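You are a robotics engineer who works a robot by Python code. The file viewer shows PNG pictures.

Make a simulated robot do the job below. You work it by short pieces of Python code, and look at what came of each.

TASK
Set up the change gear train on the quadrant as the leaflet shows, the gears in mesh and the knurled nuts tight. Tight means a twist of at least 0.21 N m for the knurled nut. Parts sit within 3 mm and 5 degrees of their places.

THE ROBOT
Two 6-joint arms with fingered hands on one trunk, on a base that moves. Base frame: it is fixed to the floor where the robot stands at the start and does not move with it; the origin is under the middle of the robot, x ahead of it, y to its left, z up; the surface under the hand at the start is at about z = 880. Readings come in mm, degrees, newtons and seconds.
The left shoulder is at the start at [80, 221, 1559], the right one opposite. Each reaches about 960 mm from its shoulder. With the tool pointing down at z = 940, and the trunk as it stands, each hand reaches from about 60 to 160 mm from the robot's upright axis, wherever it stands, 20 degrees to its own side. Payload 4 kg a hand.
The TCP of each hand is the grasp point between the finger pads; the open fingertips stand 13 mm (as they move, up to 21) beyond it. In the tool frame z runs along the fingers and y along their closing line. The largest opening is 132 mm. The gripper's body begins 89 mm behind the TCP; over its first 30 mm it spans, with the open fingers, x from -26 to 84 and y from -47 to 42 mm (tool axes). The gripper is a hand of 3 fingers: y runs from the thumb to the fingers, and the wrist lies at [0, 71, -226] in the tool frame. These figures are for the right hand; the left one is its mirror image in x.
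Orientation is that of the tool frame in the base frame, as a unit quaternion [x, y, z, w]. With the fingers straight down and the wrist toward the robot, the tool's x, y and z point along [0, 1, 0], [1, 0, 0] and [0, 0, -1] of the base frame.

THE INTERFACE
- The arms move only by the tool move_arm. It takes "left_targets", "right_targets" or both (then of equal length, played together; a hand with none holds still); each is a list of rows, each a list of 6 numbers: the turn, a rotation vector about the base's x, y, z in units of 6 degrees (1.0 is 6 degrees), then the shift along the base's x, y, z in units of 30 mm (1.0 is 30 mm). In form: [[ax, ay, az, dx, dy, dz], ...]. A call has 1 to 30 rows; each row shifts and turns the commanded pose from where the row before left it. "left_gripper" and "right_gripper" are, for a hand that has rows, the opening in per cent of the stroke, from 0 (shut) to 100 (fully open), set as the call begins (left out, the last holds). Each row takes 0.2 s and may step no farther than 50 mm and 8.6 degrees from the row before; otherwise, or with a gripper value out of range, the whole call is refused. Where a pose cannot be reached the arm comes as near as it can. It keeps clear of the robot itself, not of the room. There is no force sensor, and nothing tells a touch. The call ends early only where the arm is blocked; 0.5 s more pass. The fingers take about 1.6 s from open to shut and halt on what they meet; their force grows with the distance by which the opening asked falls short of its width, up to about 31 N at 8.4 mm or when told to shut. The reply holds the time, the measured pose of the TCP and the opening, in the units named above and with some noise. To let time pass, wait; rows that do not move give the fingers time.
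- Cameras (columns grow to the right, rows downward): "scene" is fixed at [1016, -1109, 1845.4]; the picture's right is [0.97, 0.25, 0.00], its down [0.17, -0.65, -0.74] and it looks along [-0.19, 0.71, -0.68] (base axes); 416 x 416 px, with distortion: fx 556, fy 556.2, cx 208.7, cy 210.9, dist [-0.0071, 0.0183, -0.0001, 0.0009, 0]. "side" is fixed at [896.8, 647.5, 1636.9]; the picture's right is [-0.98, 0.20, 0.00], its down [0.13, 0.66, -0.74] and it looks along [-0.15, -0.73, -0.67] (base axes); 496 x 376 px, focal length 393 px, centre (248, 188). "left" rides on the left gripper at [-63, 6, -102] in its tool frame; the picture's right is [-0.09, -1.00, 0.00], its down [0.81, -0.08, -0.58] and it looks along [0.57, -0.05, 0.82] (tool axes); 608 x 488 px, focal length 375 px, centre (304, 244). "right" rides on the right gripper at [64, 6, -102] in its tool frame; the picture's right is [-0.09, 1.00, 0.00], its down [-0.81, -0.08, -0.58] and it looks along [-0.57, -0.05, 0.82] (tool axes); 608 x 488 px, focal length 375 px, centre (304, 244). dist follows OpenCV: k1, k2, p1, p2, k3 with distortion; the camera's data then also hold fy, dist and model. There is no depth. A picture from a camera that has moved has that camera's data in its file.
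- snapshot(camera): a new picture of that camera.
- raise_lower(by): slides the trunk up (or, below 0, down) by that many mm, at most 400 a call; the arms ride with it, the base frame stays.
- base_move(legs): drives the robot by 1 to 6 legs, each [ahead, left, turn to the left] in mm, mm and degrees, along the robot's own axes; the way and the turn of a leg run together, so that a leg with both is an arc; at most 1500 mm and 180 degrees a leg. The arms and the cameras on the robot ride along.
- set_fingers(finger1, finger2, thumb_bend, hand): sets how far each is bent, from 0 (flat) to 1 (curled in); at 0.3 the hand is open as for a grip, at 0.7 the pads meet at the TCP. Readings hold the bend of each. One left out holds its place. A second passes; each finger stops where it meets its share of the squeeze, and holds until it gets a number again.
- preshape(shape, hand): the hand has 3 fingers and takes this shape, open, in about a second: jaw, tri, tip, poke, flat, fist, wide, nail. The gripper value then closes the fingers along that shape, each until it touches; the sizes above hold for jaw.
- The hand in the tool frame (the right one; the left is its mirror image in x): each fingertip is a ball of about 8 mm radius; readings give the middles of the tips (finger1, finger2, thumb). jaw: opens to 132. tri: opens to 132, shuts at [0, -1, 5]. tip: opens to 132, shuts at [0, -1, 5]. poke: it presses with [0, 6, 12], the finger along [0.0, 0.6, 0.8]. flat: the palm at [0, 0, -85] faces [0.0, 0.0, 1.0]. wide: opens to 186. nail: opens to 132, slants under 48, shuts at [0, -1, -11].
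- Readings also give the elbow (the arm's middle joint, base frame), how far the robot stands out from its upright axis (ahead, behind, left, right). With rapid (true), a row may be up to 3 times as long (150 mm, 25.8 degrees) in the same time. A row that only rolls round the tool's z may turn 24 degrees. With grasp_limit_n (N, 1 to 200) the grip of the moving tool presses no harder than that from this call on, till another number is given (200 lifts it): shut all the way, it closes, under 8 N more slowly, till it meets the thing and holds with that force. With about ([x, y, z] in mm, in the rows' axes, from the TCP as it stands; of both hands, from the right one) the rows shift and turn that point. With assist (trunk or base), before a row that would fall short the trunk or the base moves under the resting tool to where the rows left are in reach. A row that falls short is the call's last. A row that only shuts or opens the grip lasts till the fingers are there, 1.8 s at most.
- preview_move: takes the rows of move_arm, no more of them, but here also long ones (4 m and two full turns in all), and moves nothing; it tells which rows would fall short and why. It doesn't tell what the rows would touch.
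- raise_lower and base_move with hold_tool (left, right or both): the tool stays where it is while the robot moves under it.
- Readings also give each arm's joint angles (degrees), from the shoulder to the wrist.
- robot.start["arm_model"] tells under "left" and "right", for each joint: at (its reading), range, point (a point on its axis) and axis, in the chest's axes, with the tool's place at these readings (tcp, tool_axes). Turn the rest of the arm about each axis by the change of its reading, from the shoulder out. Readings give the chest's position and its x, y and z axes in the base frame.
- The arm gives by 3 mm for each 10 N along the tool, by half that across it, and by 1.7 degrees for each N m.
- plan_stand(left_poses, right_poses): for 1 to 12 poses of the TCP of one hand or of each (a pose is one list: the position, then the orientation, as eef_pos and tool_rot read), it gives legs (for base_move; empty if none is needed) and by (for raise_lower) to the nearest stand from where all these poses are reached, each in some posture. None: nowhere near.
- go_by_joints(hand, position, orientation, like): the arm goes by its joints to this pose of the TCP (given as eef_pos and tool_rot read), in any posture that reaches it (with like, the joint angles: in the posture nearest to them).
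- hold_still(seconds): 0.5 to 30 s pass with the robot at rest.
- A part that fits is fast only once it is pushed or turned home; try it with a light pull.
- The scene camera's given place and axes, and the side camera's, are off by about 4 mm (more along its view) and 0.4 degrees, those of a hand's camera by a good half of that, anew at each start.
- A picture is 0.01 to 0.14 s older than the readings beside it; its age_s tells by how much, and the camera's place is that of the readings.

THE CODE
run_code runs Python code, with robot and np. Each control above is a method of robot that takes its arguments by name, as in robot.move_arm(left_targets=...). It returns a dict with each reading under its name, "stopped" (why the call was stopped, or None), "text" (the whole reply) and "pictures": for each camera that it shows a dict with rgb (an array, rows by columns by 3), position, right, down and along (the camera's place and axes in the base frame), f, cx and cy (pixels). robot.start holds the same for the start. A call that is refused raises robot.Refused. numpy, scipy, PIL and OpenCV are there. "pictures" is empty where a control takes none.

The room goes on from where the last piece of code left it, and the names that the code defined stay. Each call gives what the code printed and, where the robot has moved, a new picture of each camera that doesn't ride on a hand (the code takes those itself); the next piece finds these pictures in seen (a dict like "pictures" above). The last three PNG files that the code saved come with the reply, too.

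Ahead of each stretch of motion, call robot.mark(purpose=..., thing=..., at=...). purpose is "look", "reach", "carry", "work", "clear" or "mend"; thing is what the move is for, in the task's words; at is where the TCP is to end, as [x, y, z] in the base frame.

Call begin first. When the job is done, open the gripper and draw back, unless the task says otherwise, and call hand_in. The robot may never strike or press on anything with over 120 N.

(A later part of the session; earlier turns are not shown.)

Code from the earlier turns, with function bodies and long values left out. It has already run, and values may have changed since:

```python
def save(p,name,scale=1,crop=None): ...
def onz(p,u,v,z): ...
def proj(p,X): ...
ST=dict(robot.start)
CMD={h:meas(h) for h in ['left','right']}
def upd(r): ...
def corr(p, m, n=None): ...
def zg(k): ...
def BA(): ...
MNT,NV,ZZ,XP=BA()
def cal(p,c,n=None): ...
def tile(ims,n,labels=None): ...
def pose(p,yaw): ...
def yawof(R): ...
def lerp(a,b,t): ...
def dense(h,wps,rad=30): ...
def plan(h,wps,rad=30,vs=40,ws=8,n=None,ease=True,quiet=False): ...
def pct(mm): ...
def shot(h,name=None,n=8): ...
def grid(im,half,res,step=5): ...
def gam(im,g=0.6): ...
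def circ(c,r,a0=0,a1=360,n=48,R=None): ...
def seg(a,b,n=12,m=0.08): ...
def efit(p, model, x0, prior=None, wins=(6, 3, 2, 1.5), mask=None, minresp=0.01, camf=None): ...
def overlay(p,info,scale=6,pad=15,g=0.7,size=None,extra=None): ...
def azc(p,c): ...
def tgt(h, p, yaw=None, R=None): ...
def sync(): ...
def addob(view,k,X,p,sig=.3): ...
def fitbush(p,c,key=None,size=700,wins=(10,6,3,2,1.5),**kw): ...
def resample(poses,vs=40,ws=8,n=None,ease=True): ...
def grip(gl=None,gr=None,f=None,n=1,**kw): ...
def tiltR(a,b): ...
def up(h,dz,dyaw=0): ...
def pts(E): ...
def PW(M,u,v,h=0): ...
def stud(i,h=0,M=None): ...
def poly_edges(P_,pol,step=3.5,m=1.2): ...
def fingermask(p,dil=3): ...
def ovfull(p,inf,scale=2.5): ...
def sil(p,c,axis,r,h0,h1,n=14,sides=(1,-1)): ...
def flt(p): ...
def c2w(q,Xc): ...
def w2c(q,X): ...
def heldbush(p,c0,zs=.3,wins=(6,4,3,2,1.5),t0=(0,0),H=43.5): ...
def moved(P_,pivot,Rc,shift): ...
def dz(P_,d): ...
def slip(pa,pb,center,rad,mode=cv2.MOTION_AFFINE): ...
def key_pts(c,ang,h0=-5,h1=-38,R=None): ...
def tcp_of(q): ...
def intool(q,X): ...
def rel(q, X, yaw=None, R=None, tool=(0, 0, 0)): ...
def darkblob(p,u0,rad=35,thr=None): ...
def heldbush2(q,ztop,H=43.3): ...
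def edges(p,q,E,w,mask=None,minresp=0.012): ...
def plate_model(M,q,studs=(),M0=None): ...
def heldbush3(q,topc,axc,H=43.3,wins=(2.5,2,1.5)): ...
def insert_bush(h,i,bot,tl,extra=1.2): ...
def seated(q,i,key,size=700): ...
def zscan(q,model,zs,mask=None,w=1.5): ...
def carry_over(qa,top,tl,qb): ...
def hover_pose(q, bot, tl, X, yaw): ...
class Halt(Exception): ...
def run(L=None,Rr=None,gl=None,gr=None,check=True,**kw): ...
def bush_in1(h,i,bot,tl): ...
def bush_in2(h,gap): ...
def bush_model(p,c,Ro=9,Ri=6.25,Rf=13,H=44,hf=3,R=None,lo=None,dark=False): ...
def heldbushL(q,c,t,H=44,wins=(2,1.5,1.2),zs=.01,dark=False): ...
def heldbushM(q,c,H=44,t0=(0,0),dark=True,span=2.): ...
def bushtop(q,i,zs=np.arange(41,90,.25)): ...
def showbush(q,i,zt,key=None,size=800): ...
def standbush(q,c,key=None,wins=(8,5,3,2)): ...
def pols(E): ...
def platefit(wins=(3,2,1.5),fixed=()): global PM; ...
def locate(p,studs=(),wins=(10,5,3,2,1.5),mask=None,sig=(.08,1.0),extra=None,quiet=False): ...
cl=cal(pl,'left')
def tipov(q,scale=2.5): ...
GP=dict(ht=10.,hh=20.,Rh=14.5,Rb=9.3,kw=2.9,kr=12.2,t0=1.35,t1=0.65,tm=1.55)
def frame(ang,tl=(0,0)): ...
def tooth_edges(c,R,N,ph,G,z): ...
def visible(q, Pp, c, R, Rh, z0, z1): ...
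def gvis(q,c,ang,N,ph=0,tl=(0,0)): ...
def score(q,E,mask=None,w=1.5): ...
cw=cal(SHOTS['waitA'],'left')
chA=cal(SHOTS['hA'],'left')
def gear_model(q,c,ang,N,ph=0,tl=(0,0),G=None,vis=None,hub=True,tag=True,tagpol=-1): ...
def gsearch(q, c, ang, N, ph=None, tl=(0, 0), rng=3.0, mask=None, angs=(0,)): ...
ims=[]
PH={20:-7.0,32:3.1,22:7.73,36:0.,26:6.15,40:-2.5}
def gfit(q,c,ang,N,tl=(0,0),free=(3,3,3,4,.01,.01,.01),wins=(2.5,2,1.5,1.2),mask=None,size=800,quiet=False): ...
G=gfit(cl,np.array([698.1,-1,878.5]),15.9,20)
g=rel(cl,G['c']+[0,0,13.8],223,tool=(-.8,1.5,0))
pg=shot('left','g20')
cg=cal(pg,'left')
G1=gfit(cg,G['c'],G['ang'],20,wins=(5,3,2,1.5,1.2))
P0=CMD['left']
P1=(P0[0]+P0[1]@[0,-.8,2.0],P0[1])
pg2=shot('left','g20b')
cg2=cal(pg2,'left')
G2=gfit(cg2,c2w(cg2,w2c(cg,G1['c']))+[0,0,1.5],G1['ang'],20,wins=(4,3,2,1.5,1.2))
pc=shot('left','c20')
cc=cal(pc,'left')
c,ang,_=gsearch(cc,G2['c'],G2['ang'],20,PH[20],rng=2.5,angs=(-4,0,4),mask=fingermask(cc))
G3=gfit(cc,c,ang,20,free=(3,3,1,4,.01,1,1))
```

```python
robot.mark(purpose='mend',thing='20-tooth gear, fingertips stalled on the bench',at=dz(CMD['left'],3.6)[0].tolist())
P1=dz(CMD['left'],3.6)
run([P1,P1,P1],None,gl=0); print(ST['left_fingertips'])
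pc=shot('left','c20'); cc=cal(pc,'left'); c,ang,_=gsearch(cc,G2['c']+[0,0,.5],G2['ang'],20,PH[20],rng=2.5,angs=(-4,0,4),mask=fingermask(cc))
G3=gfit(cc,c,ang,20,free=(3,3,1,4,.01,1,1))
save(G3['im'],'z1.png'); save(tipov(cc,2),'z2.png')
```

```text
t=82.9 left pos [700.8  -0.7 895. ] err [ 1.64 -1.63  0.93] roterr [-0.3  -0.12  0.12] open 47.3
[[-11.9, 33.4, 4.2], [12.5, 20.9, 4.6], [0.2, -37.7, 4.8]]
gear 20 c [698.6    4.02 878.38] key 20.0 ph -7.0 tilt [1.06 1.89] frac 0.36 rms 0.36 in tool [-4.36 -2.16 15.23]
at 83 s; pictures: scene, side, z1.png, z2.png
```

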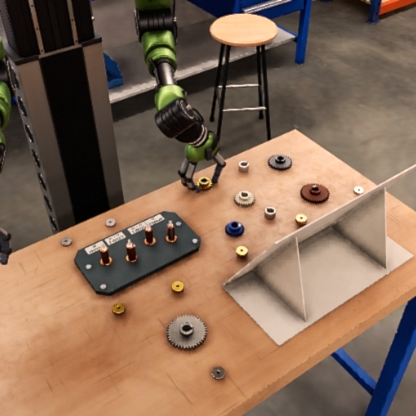

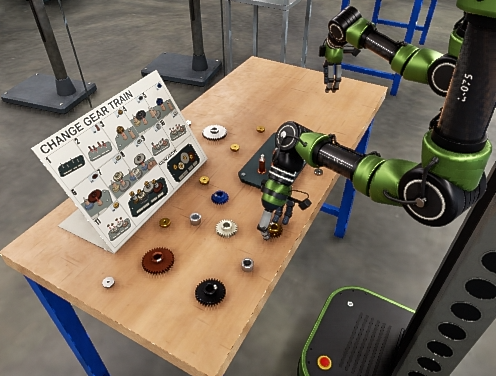

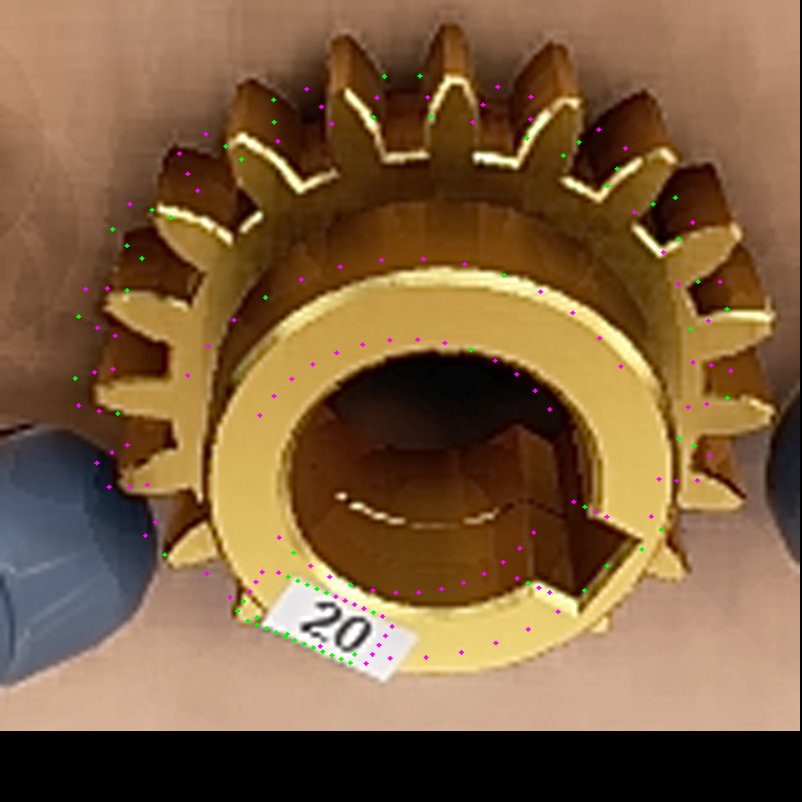

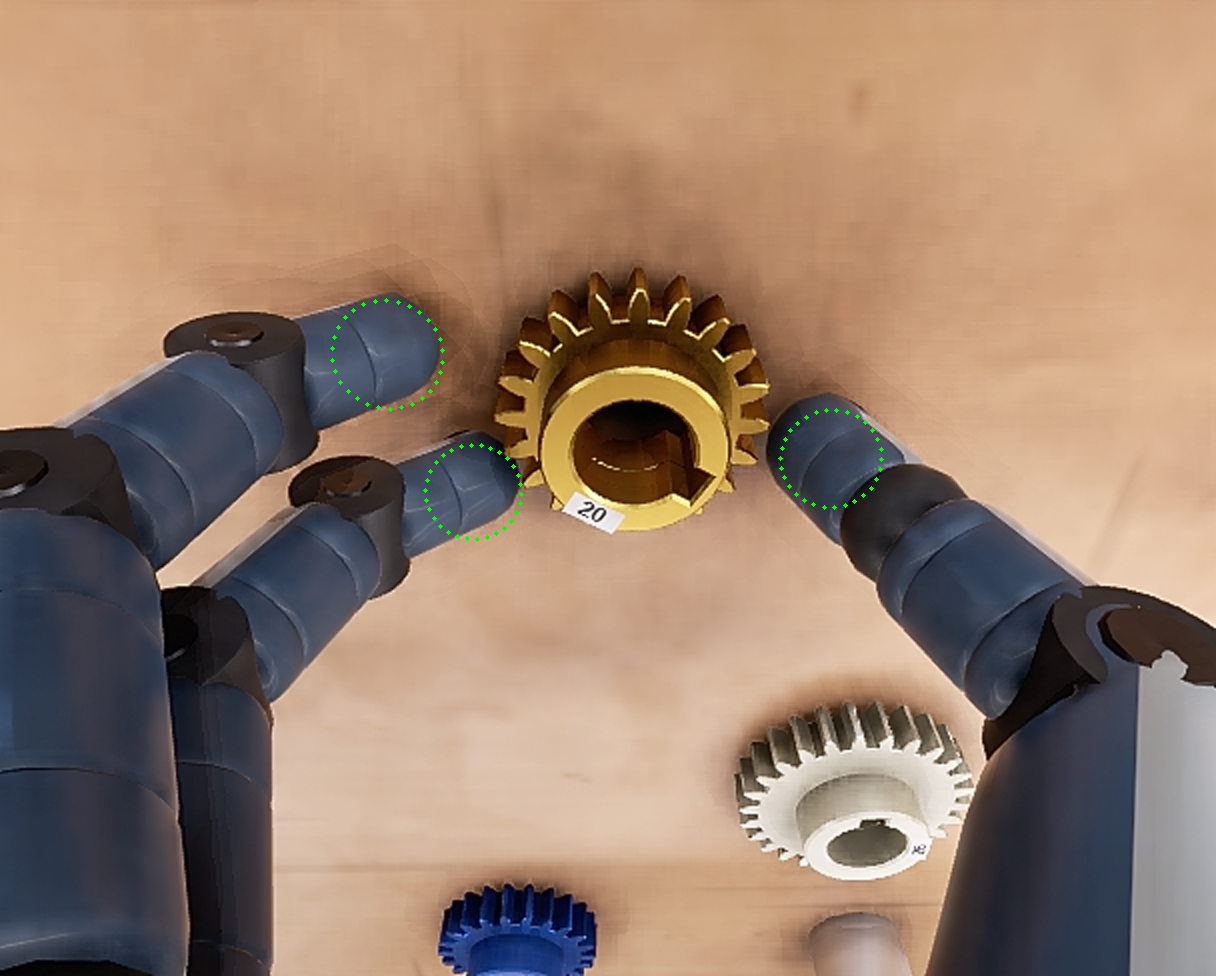

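```python
c,ang,_=gsearch(cc,G3['c']+[2,0,0],16,20,PH[20],rng=3.5,angs=(-3,0,3),mask=fingermask(cc))
G3=gfit(cc,c,ang,20); t=intool(cc,G3['c'])
P0=CMD['left']; P1=(P0[0]+P0[1]@[t[0]+.8,t[1]-.8,-1.5],P0[1])
run([dz(P0,1.5),P1,P1],None,gl=pct(58)); print(ST['left_fingertips'])
pg=shot('left','g20c'); cg=cal(pg,'left'); c,ang,_=gsearch(cg,G3['c'],G3['ang'],20,PH[20],rng=2.5,mask=fingermask(cg)); G4=gfit(cg,c,ang,20)
save(tile([G3['im'],G4['im']],2),'z1.png')
```

```text
gear 20 c [701.3    4.71 878.51] key 17.5 ph -7.0 tilt [-0. -0.] frac 0.83 rms 0.24 in tool [-3.03 -4.61 15.09]
t=84.4 left pos [702.3   6.5 894.2] err [ 0.7   0.25 -1.37] roterr [0.05 0.11 0.33] open 57.2
[[-12.1, 35.9, 5.0], [12.6, 37.9, 5.4], [0.2, -37.7, 4.8]]
gear 20 c [703.24   6.16 878.62] key 17.9 ph -7.0 tilt [-0.  0.] frac 0.85 rms 0.27 in tool [-0.39  0.25 15.58]
at 84 s; pictures: scene, side, z1.png
```

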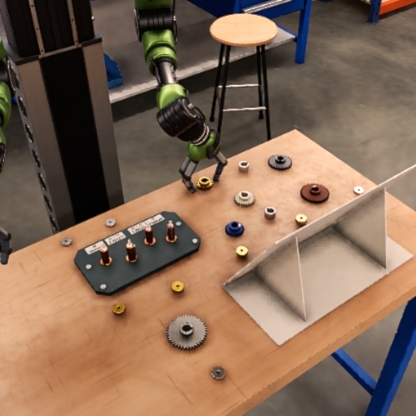

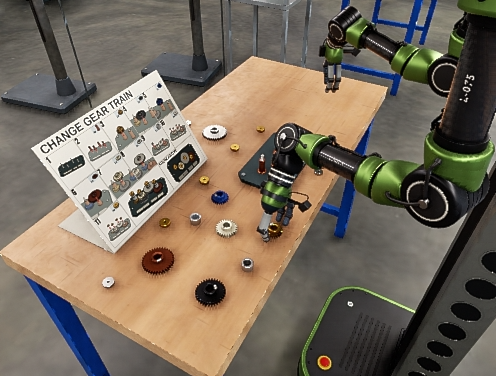

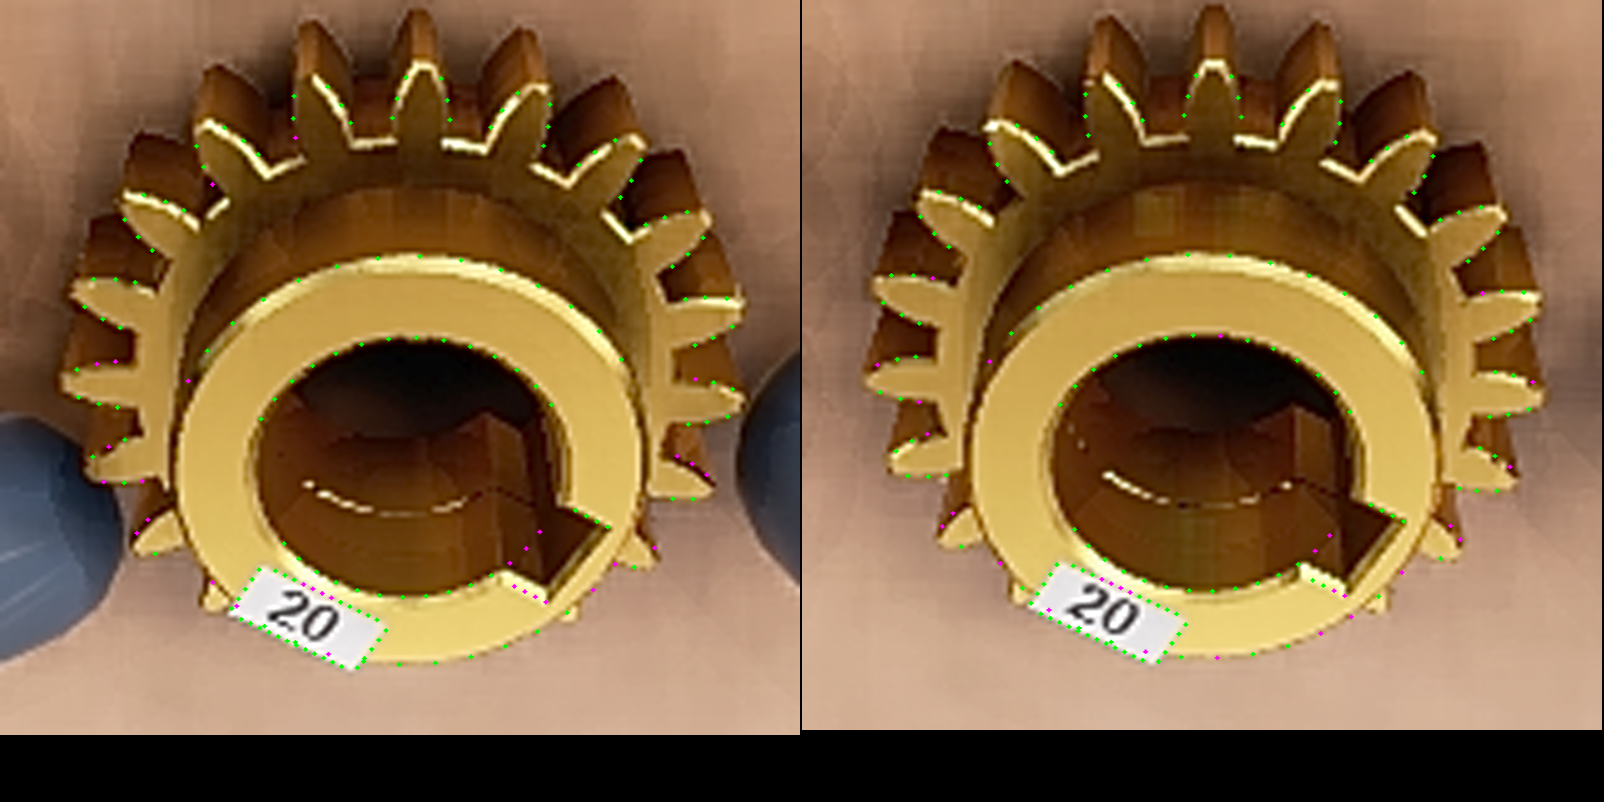

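```python
robot.mark(purpose='reach',thing='20-tooth gear',at=dz(CMD['left'],1)[0].tolist())
run([dz(CMD['left'],1.1)],None,verbose=False)
grip(0,None,f=20)
pc=shot('left','c20'); cc=cal(pc,'left'); c,ang,_=gsearch(cc,G4['c'],G4['ang'],20,PH[20],rng=3,angs=(-4,0,4),mask=fingermask(cc))
G5=gfit(cc,c,ang,20,free=(3,3,1,4,.01,1,1))
save(G5['im'],'z1.png'); save(tipov(cc,2),'z2.png')
```

```text
t=86.3 left pos [703.4   4.8 897.2] err [ 1.8  -1.45  0.53] roterr [ 0.06 -0.15  0.33] open 33.5
left tips [[-13.0, 24.9, 5.0], [11.6, 23.4, 4.8], [-0.1, -20.9, 2.1]] [0.59, 0.61, 0.6]
gear 20 c [699.09   4.52 880.36] key 18.9 ph -7.0 tilt [-0.75  0.05] frac 0.72 rms 0.25 in tool [-2.95  2.18 17.54]
at 86 s; pictures: scene, side, z1.png, z2.png
```

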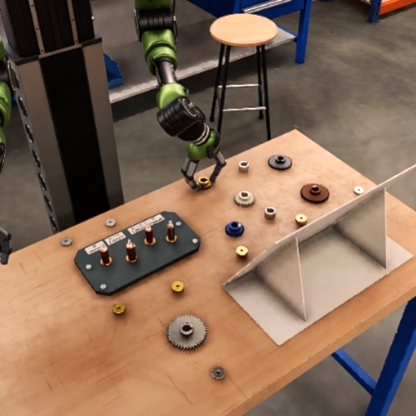

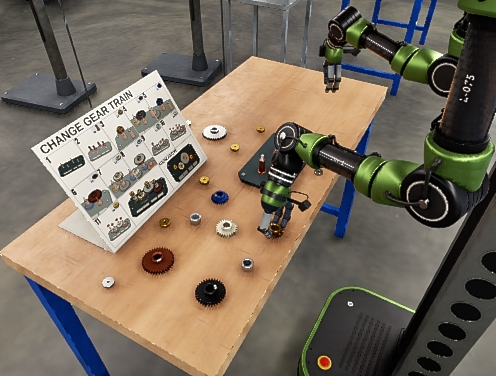

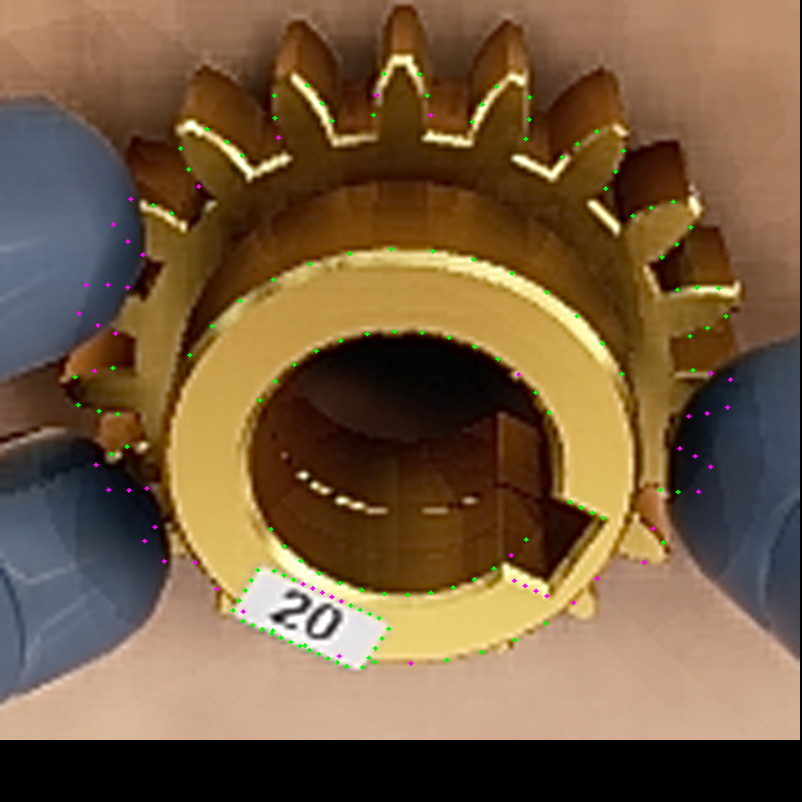

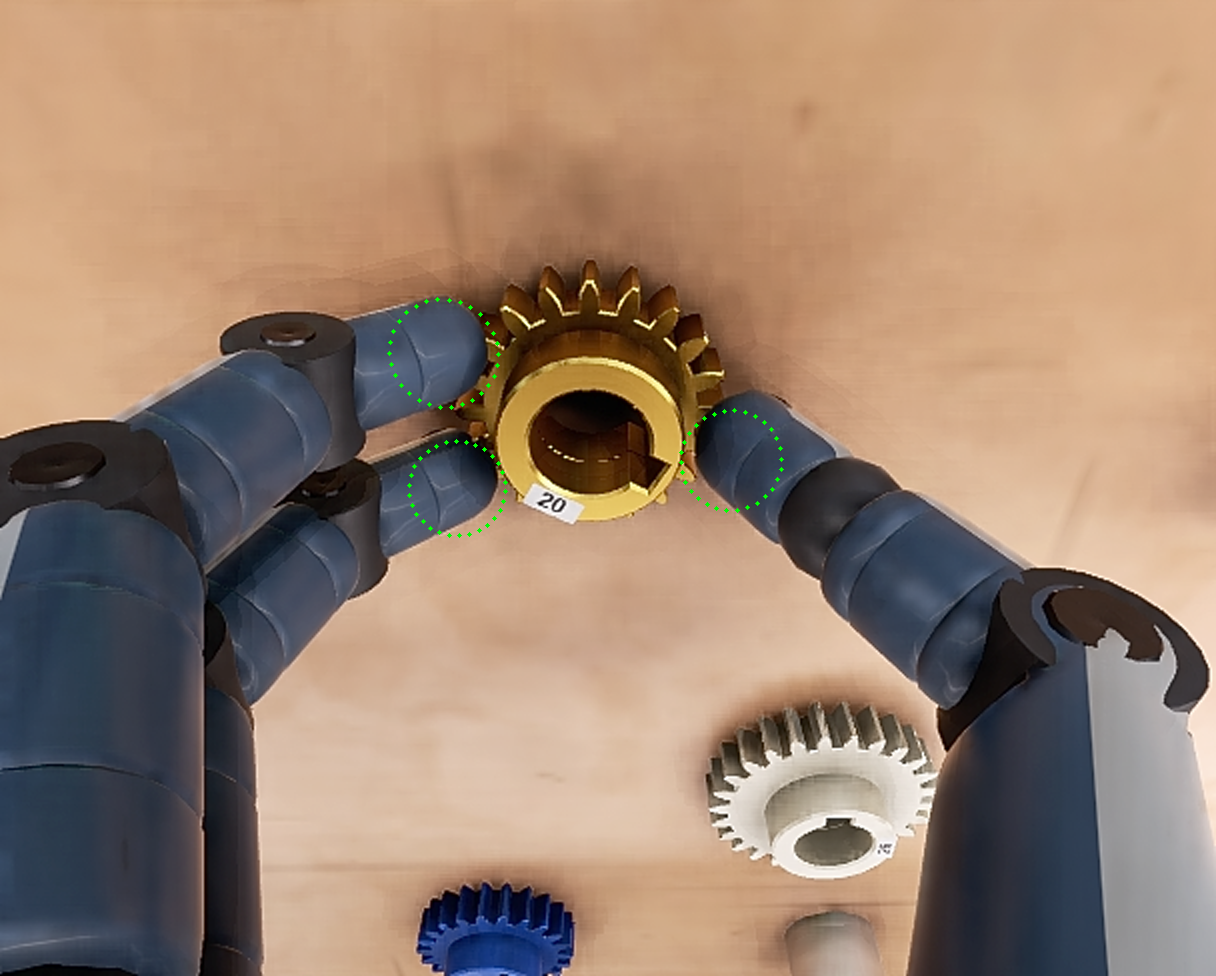

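```python
robot.mark(purpose='carry',thing='20-tooth gear onto the spindle',at=(stud(0,20)).tolist())
P0=CMD['left']; run([dz(P0,2),dz(P0,5),dz(P0,5),dz(P0,5)],None); print(ST['left_fingertips'])
pc2=shot('left','c20b'); cc2=cal(pc2,'left'); c=c2w(cc2,w2c(cc,G5['c'])); print(slip(pc,pc2,proj(cc,G5['c']+[0,0,20]),45))
G6=gfit(cc2,c,G5['ang'],20,G5['tl'],free=(3,3,2,4,.01,3,3),wins=(5,3,2,1.5,1.2))
save(tile([G5['im'],G6['im']],2),'z1.png')
```

```text
t=87.6 left pos [702.    5.7 900.4] err [ 0.4  -0.55 -1.27] roterr [0.05 0.11 0.33] open 29.6
[[-11.9, 22.8, 5.4], [11.5, 19.1, 3.7], [-0.3, -20.6, 1.7]]
(array([ 2.28, -5.39]), 0.9740648865699768, 0.946)
gear 20 c [698.04   5.12 880.71] key 16.6 ph -7.0 tilt [-6.03  0.41] frac 0.41 rms 0.31 in tool [-2.39  3.04 19.09]
at 88 s; pictures: scene, side, z1.png
```

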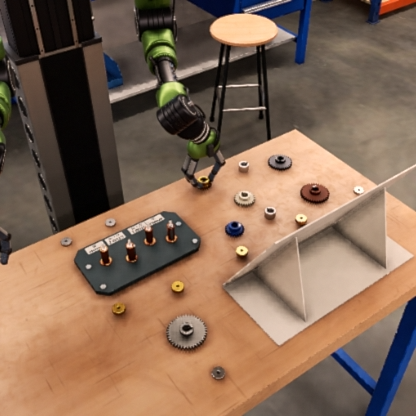

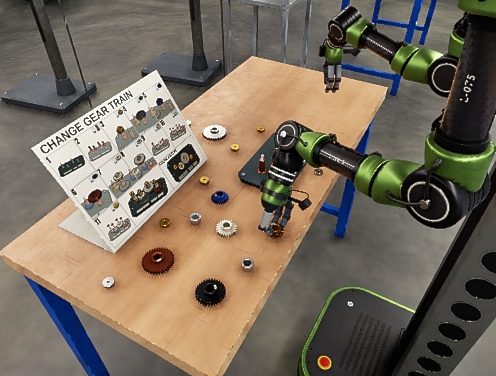

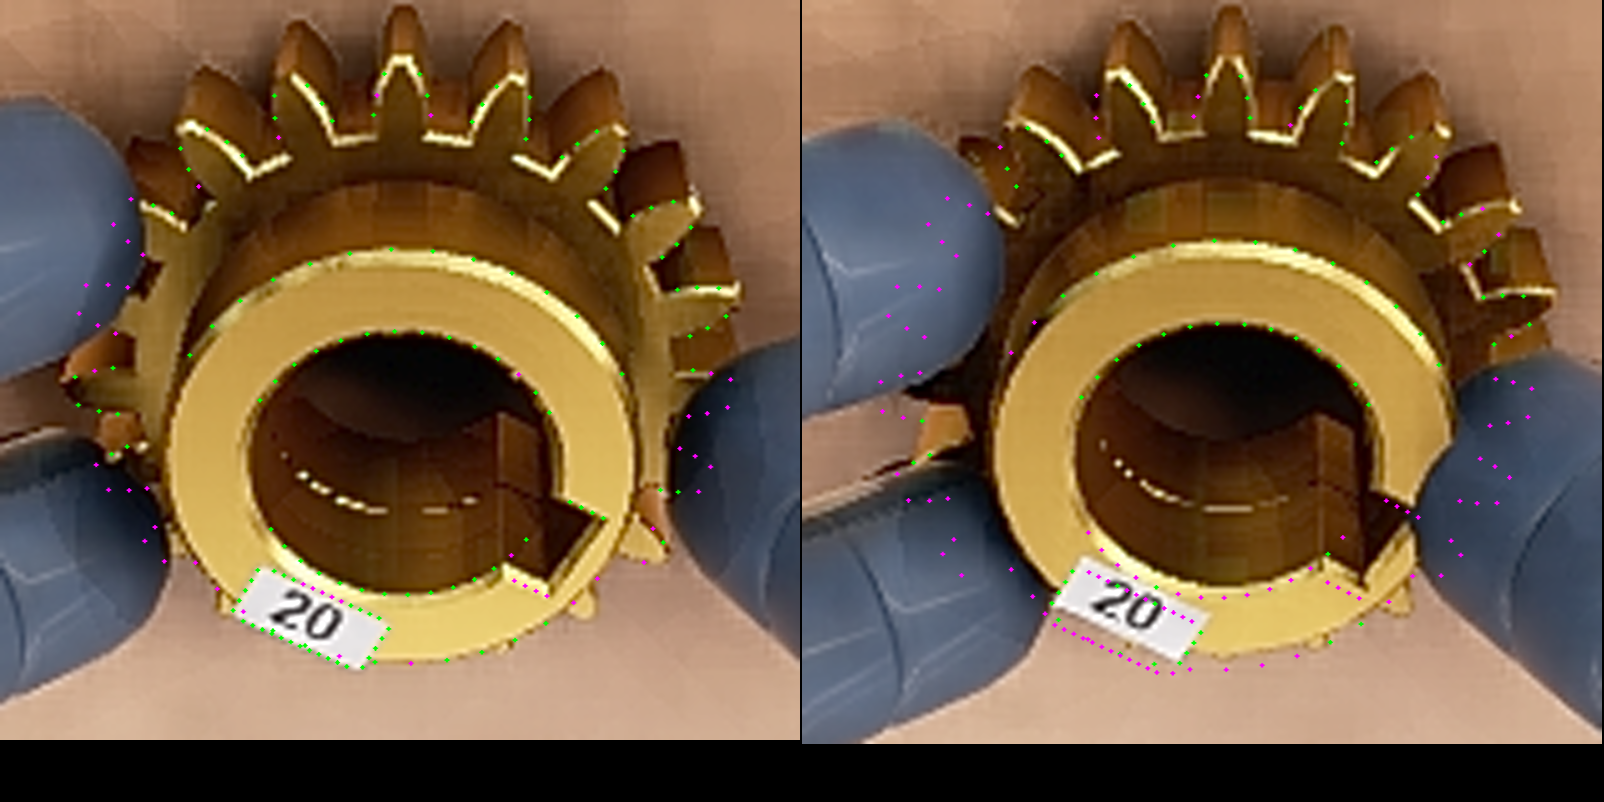

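```python
def gsearch3(q,c,ang,N,tl=(0,0),dzs=np.arange(-5,5.1,1),rng=1.5,angs=(0,),mask=None,uv_top=None):
    # search along the line of sight as well
    best=(-1,)
    for d in dzs:
        u=proj(q,c+[0,0,20]) if uv_top is None else uv_top; c1=onz(q,*u,c[2]+20+d)-[0,0,20]
        for dx in np.arange(-rng,rng+.01,.5):
            for dy in np.arange(-rng,rng+.01,.5):
                for da in angs:
                    s=score(q,gear_model(q,c1+[dx,dy,0],ang+da,N,PH.get(N,0),tl,tagpol=0 if N in(26,40) else -1),mask)
                    if s>best[0]: best=(s,c1+[dx,dy,0],ang+da)
    return best[1],best[2]
c,ang=gsearch3(cc2,c2w(cc2,w2c(cc,G5['c'])),19,20,uv_top=proj(cc,G5['c']+[0,0,20])+[2.3,-5.4],dzs=np.arange(-6,0,1.),rng=1,angs=(-2,0,2),mask=fingermask(cc2))
G6=gfit(cc2,c,ang,20,free=(3,3,2,4,.01,1,1))
save(G6['im'],'z1.png'); save(tipov(cc2,2.5),'z2.png')
```

```text
gear 20 c [699.86   5.18 877.22] key 18.4 ph -7.0 tilt [-2.91 -1.52] frac 0.61 rms 0.3 in tool [-1.19  1.67 22.58]
at 88 s; pictures: z1.png, z2.png
```

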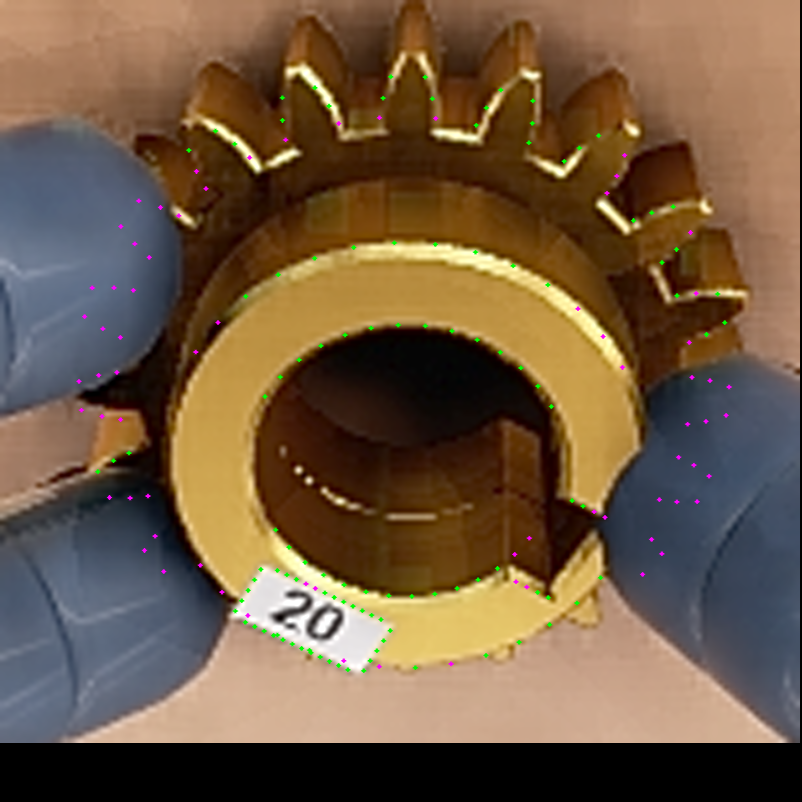

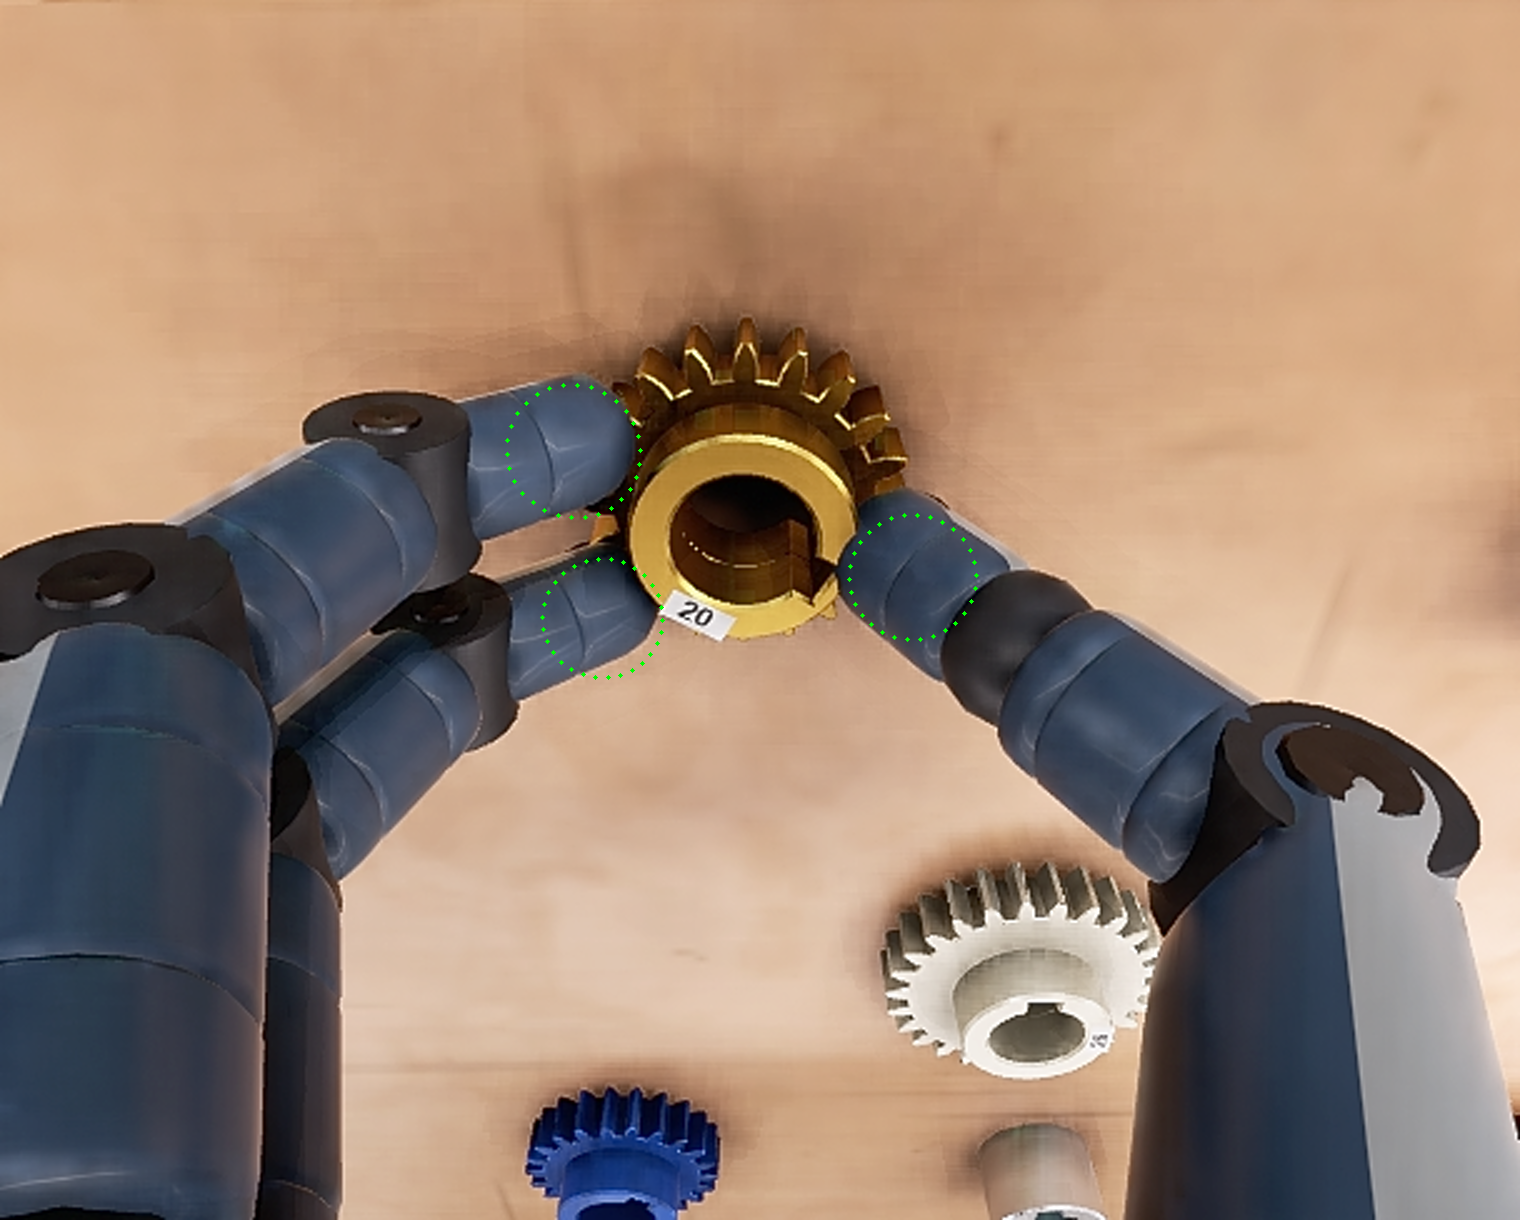

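```python
robot.mark(purpose='mend',thing='20-tooth gear slipped from the jaw grip',at=dz(CMD['left'],12)[0].tolist())
P0=CMD['left']; run([P0,dz(P0,5),dz(P0,12)],None,gl=pct(55))
r=robot.preshape(shape='nail',hand='left'); upd(r); print(r['text'])
pn0=shot('left','nail_open')
run([CMD['left']],None,gl=pct(40)); print(ST['left_fingertips'],ST['left_bend'],ST['left_shape'])
pn=shot('left','nail40'); cn=cal(pn,'left')
save(pn0,'z1.png',2); save(tipov(cn,2.5),'z2.png')
```

```text
t=89.4 left pos [702.6   5.9 911.3] err [ 1.   -0.35 -2.37] roterr [0.05 0.11 0.33] open 55.5
time_s: 90.3
left_eef_pos: [702.7, 5.5, 911.4]
left_tool_rot: [0.918, -0.396, -0.001, 0.0]
left_opening: 131.1
left_shape: nail
left_bend: [0.31, 0.31, 0.3]
left_fingertips: [[-12.3, 72.8, 5.8], [11.6, 73.8, 6.5], [0.2, -73.5, 4.7]]
left_joint angles: [-21.2, -13.4, 0.0, 97.0, -38.3, -95.0, -73.8]
left_elbow: [496.6, 256.4, 1212.5]
right_eef_pos: [393.4, -497.7, 1005.2]
right_tool_rot: [0.045, 0.999, 0.0, -0.002]
right_opening: 41.6
right_shape: jaw
right_bend: [0.58, 0.58, 0.58]
right_fingertips: [[12.4, 28.1, 4.9], [-11.5, 28.0, 4.4], [0.6, -29.0, 3.9]]
right_joint angles: [19.2, -4.6, 0.0, 104.5, -23.6, -67.1, -142.5]
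right_elbow: [231.4, -127.2, 1212.8]
trunk travel left (down, up): [-840.0, 0.0]
robot x, y, heading: [308.9, 99.3, -41.3]
stands out: [504.0, 290.0, 313.0, 456.0]
chest position: [314.0, 97.1, 1587.4]
chest axes: [[0.7513, -0.66, -0.0013], [0.66, 0.7513, 0.0003], [0.0008, -0.0011, 1.0]]
t=92.4 left pos [702.7   5.5 911.4] err [ 1.1  -0.75 -2.27] roterr [0.05 0.11 0.33] open 39.4
[[-12.2, 28.2, -11.4], [12.3, 27.8, -10.4], [0.1, -27.8, -11.6]] [0.62, 0.62, 0.48] nail
at 92 s; pictures: scene, side, z1.png, z2.png
```

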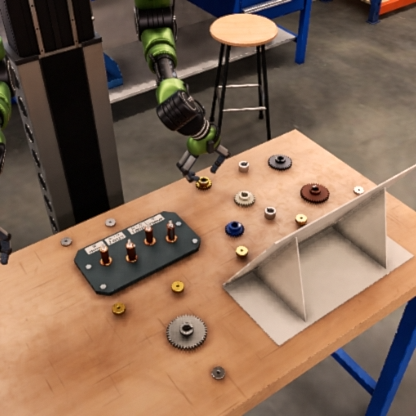

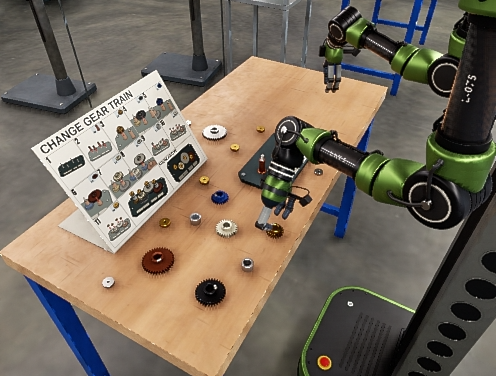

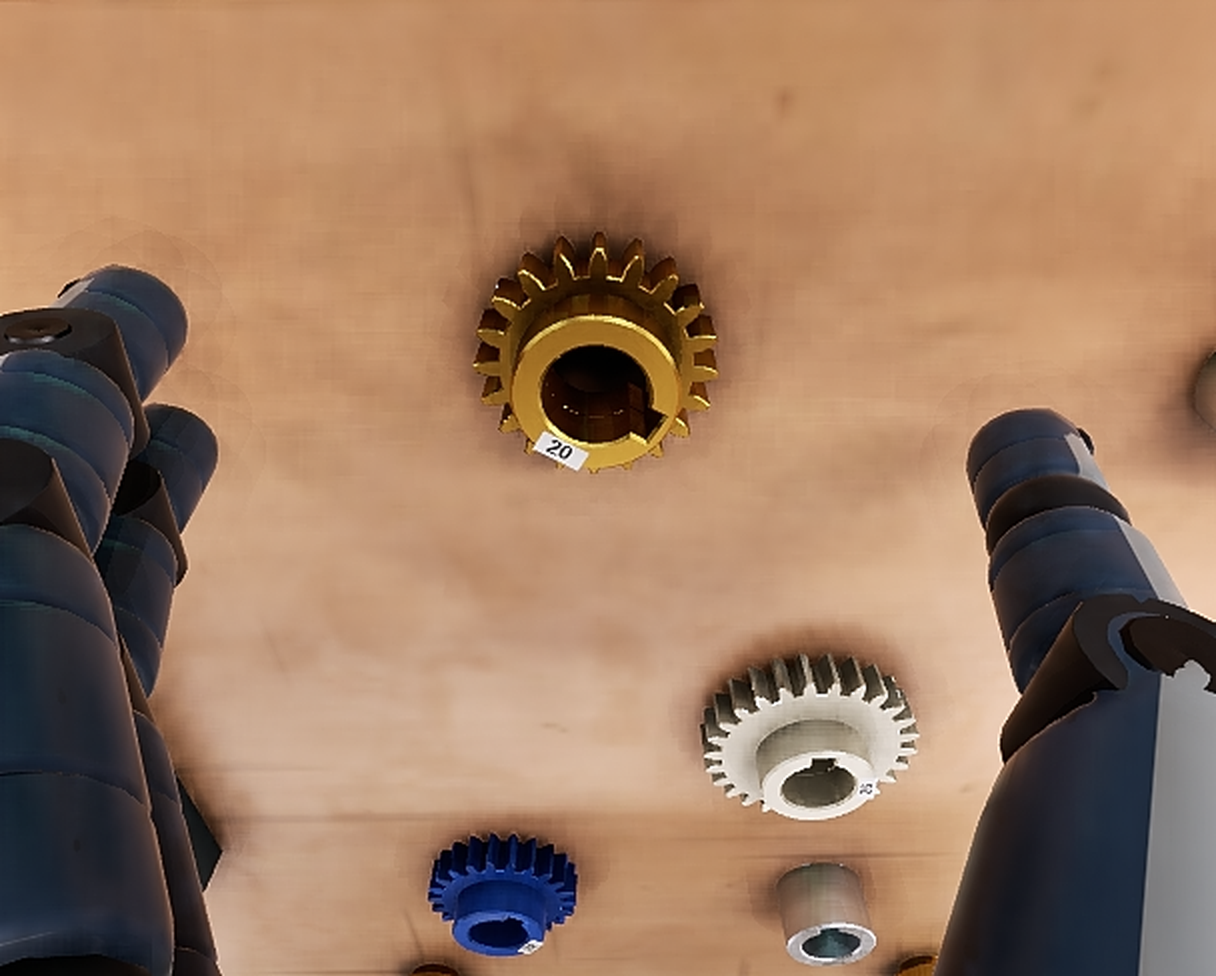

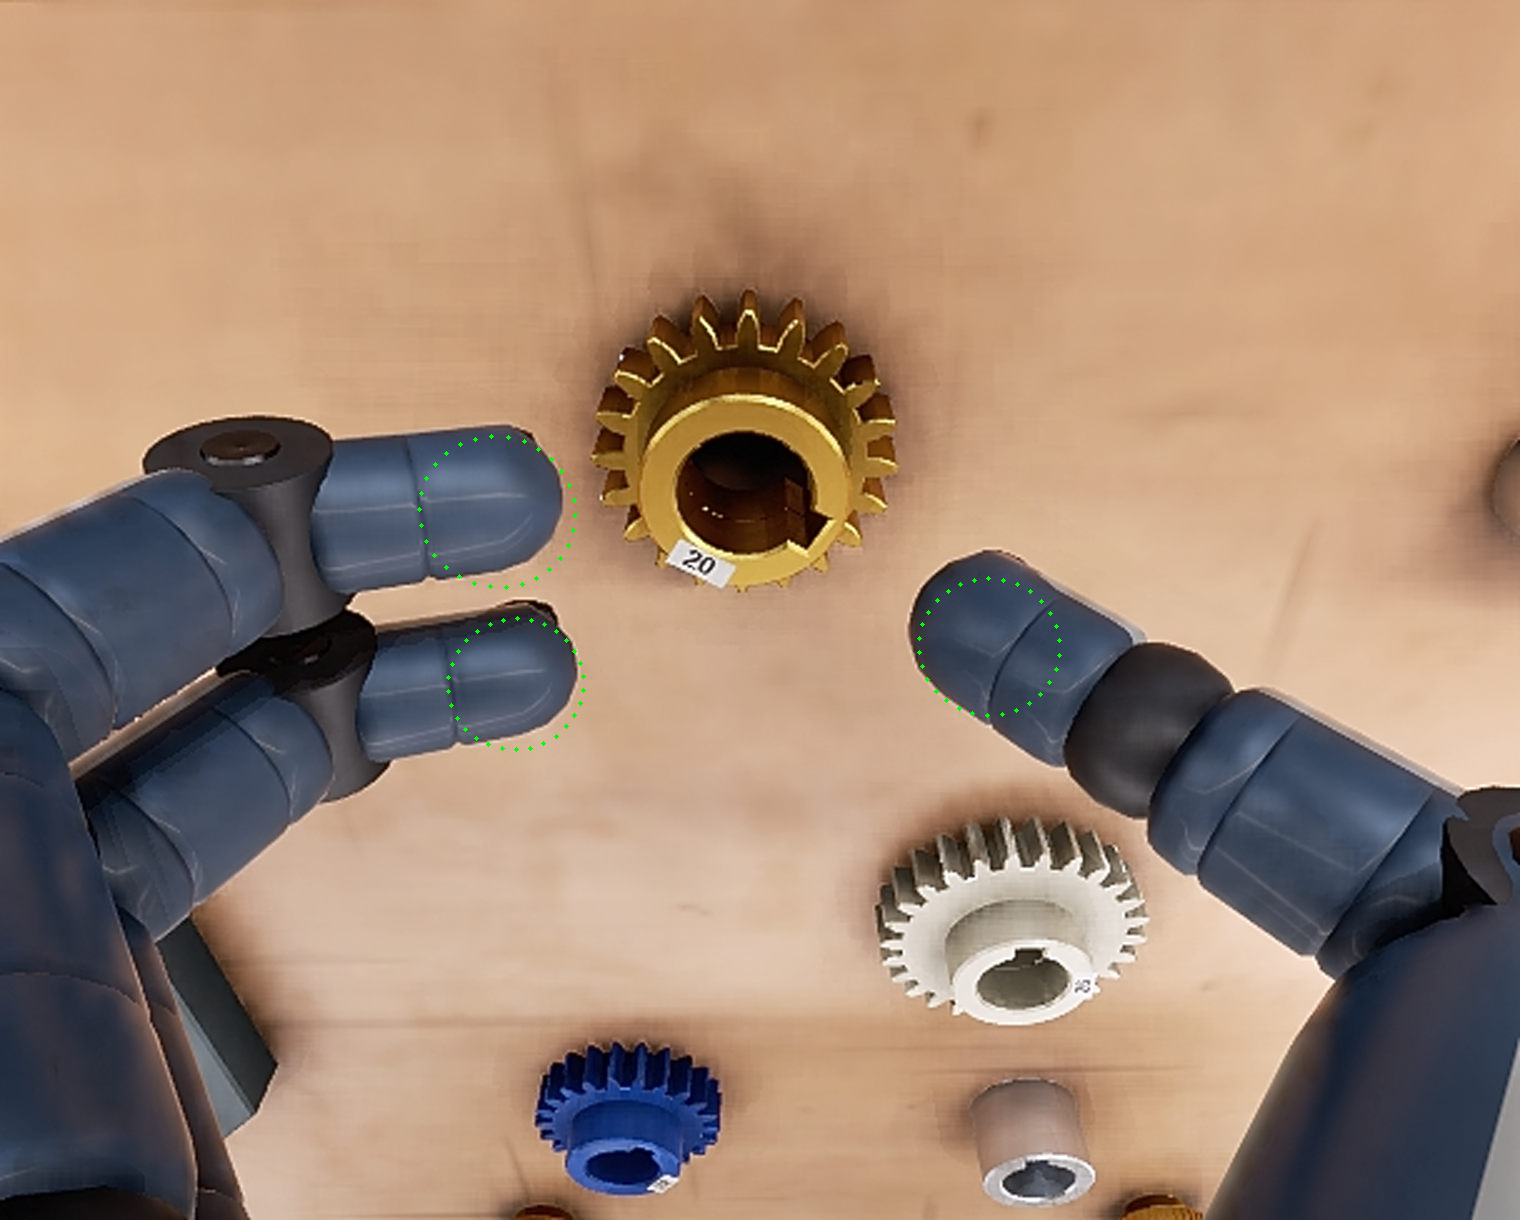

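```python
c,ang,_=gsearch(cn,np.array([700,5,878.7]),18,20,PH[20],rng=2.5,angs=(-2,0,2),mask=fingermask(cn)); G=gfit(cn,c,ang,20)
g=rel(cn,G['c']+[0,0,11.5],223,tool=(-1,1.5,0)); P0=CMD['left']
robot.mark(purpose='reach',thing='20-tooth gear',at=g[0].tolist())
run([dz(g,16),dz(g,7),dz(g,2),g,g],None,gl=pct(36)); print(ST['left_fingertips'])
pg=shot('left','n20'); cg=cal(pg,'left'); c,ang=gsearch3(cg,G['c'],G['ang'],20,dzs=[-1,0,1],rng=2,mask=fingermask(cg)); G1=gfit(cg,c,ang,20)
save(G1['im'],'z1.png'); save(tipov(cg,2.5),'z2.png')
```

```text
gear 20 c [699.59   6.8  878.96] key 17.8 ph -7.0 tilt [-0.  0.] frac 0.85 rms 0.28 in tool [-3.1   1.63 33.34]
t=93.7 left pos [699.8   7.1 890.5] err [-0.27 -0.59 -1.33] roterr [0.05 0.11 0.33] open 36.4
[[-11.5, 26.3, -11.6], [12.1, 24.3, -11.0], [-0.6, -26.8, -12.0]]
gear 20 c [699.55   5.38 879.65] key 17.7 ph -7.0 tilt [-0. -0.] frac 0.81 rms 0.28 in tool [-0.83  0.11 11.65]
at 94 s; pictures: scene, side, z1.png, z2.png
```

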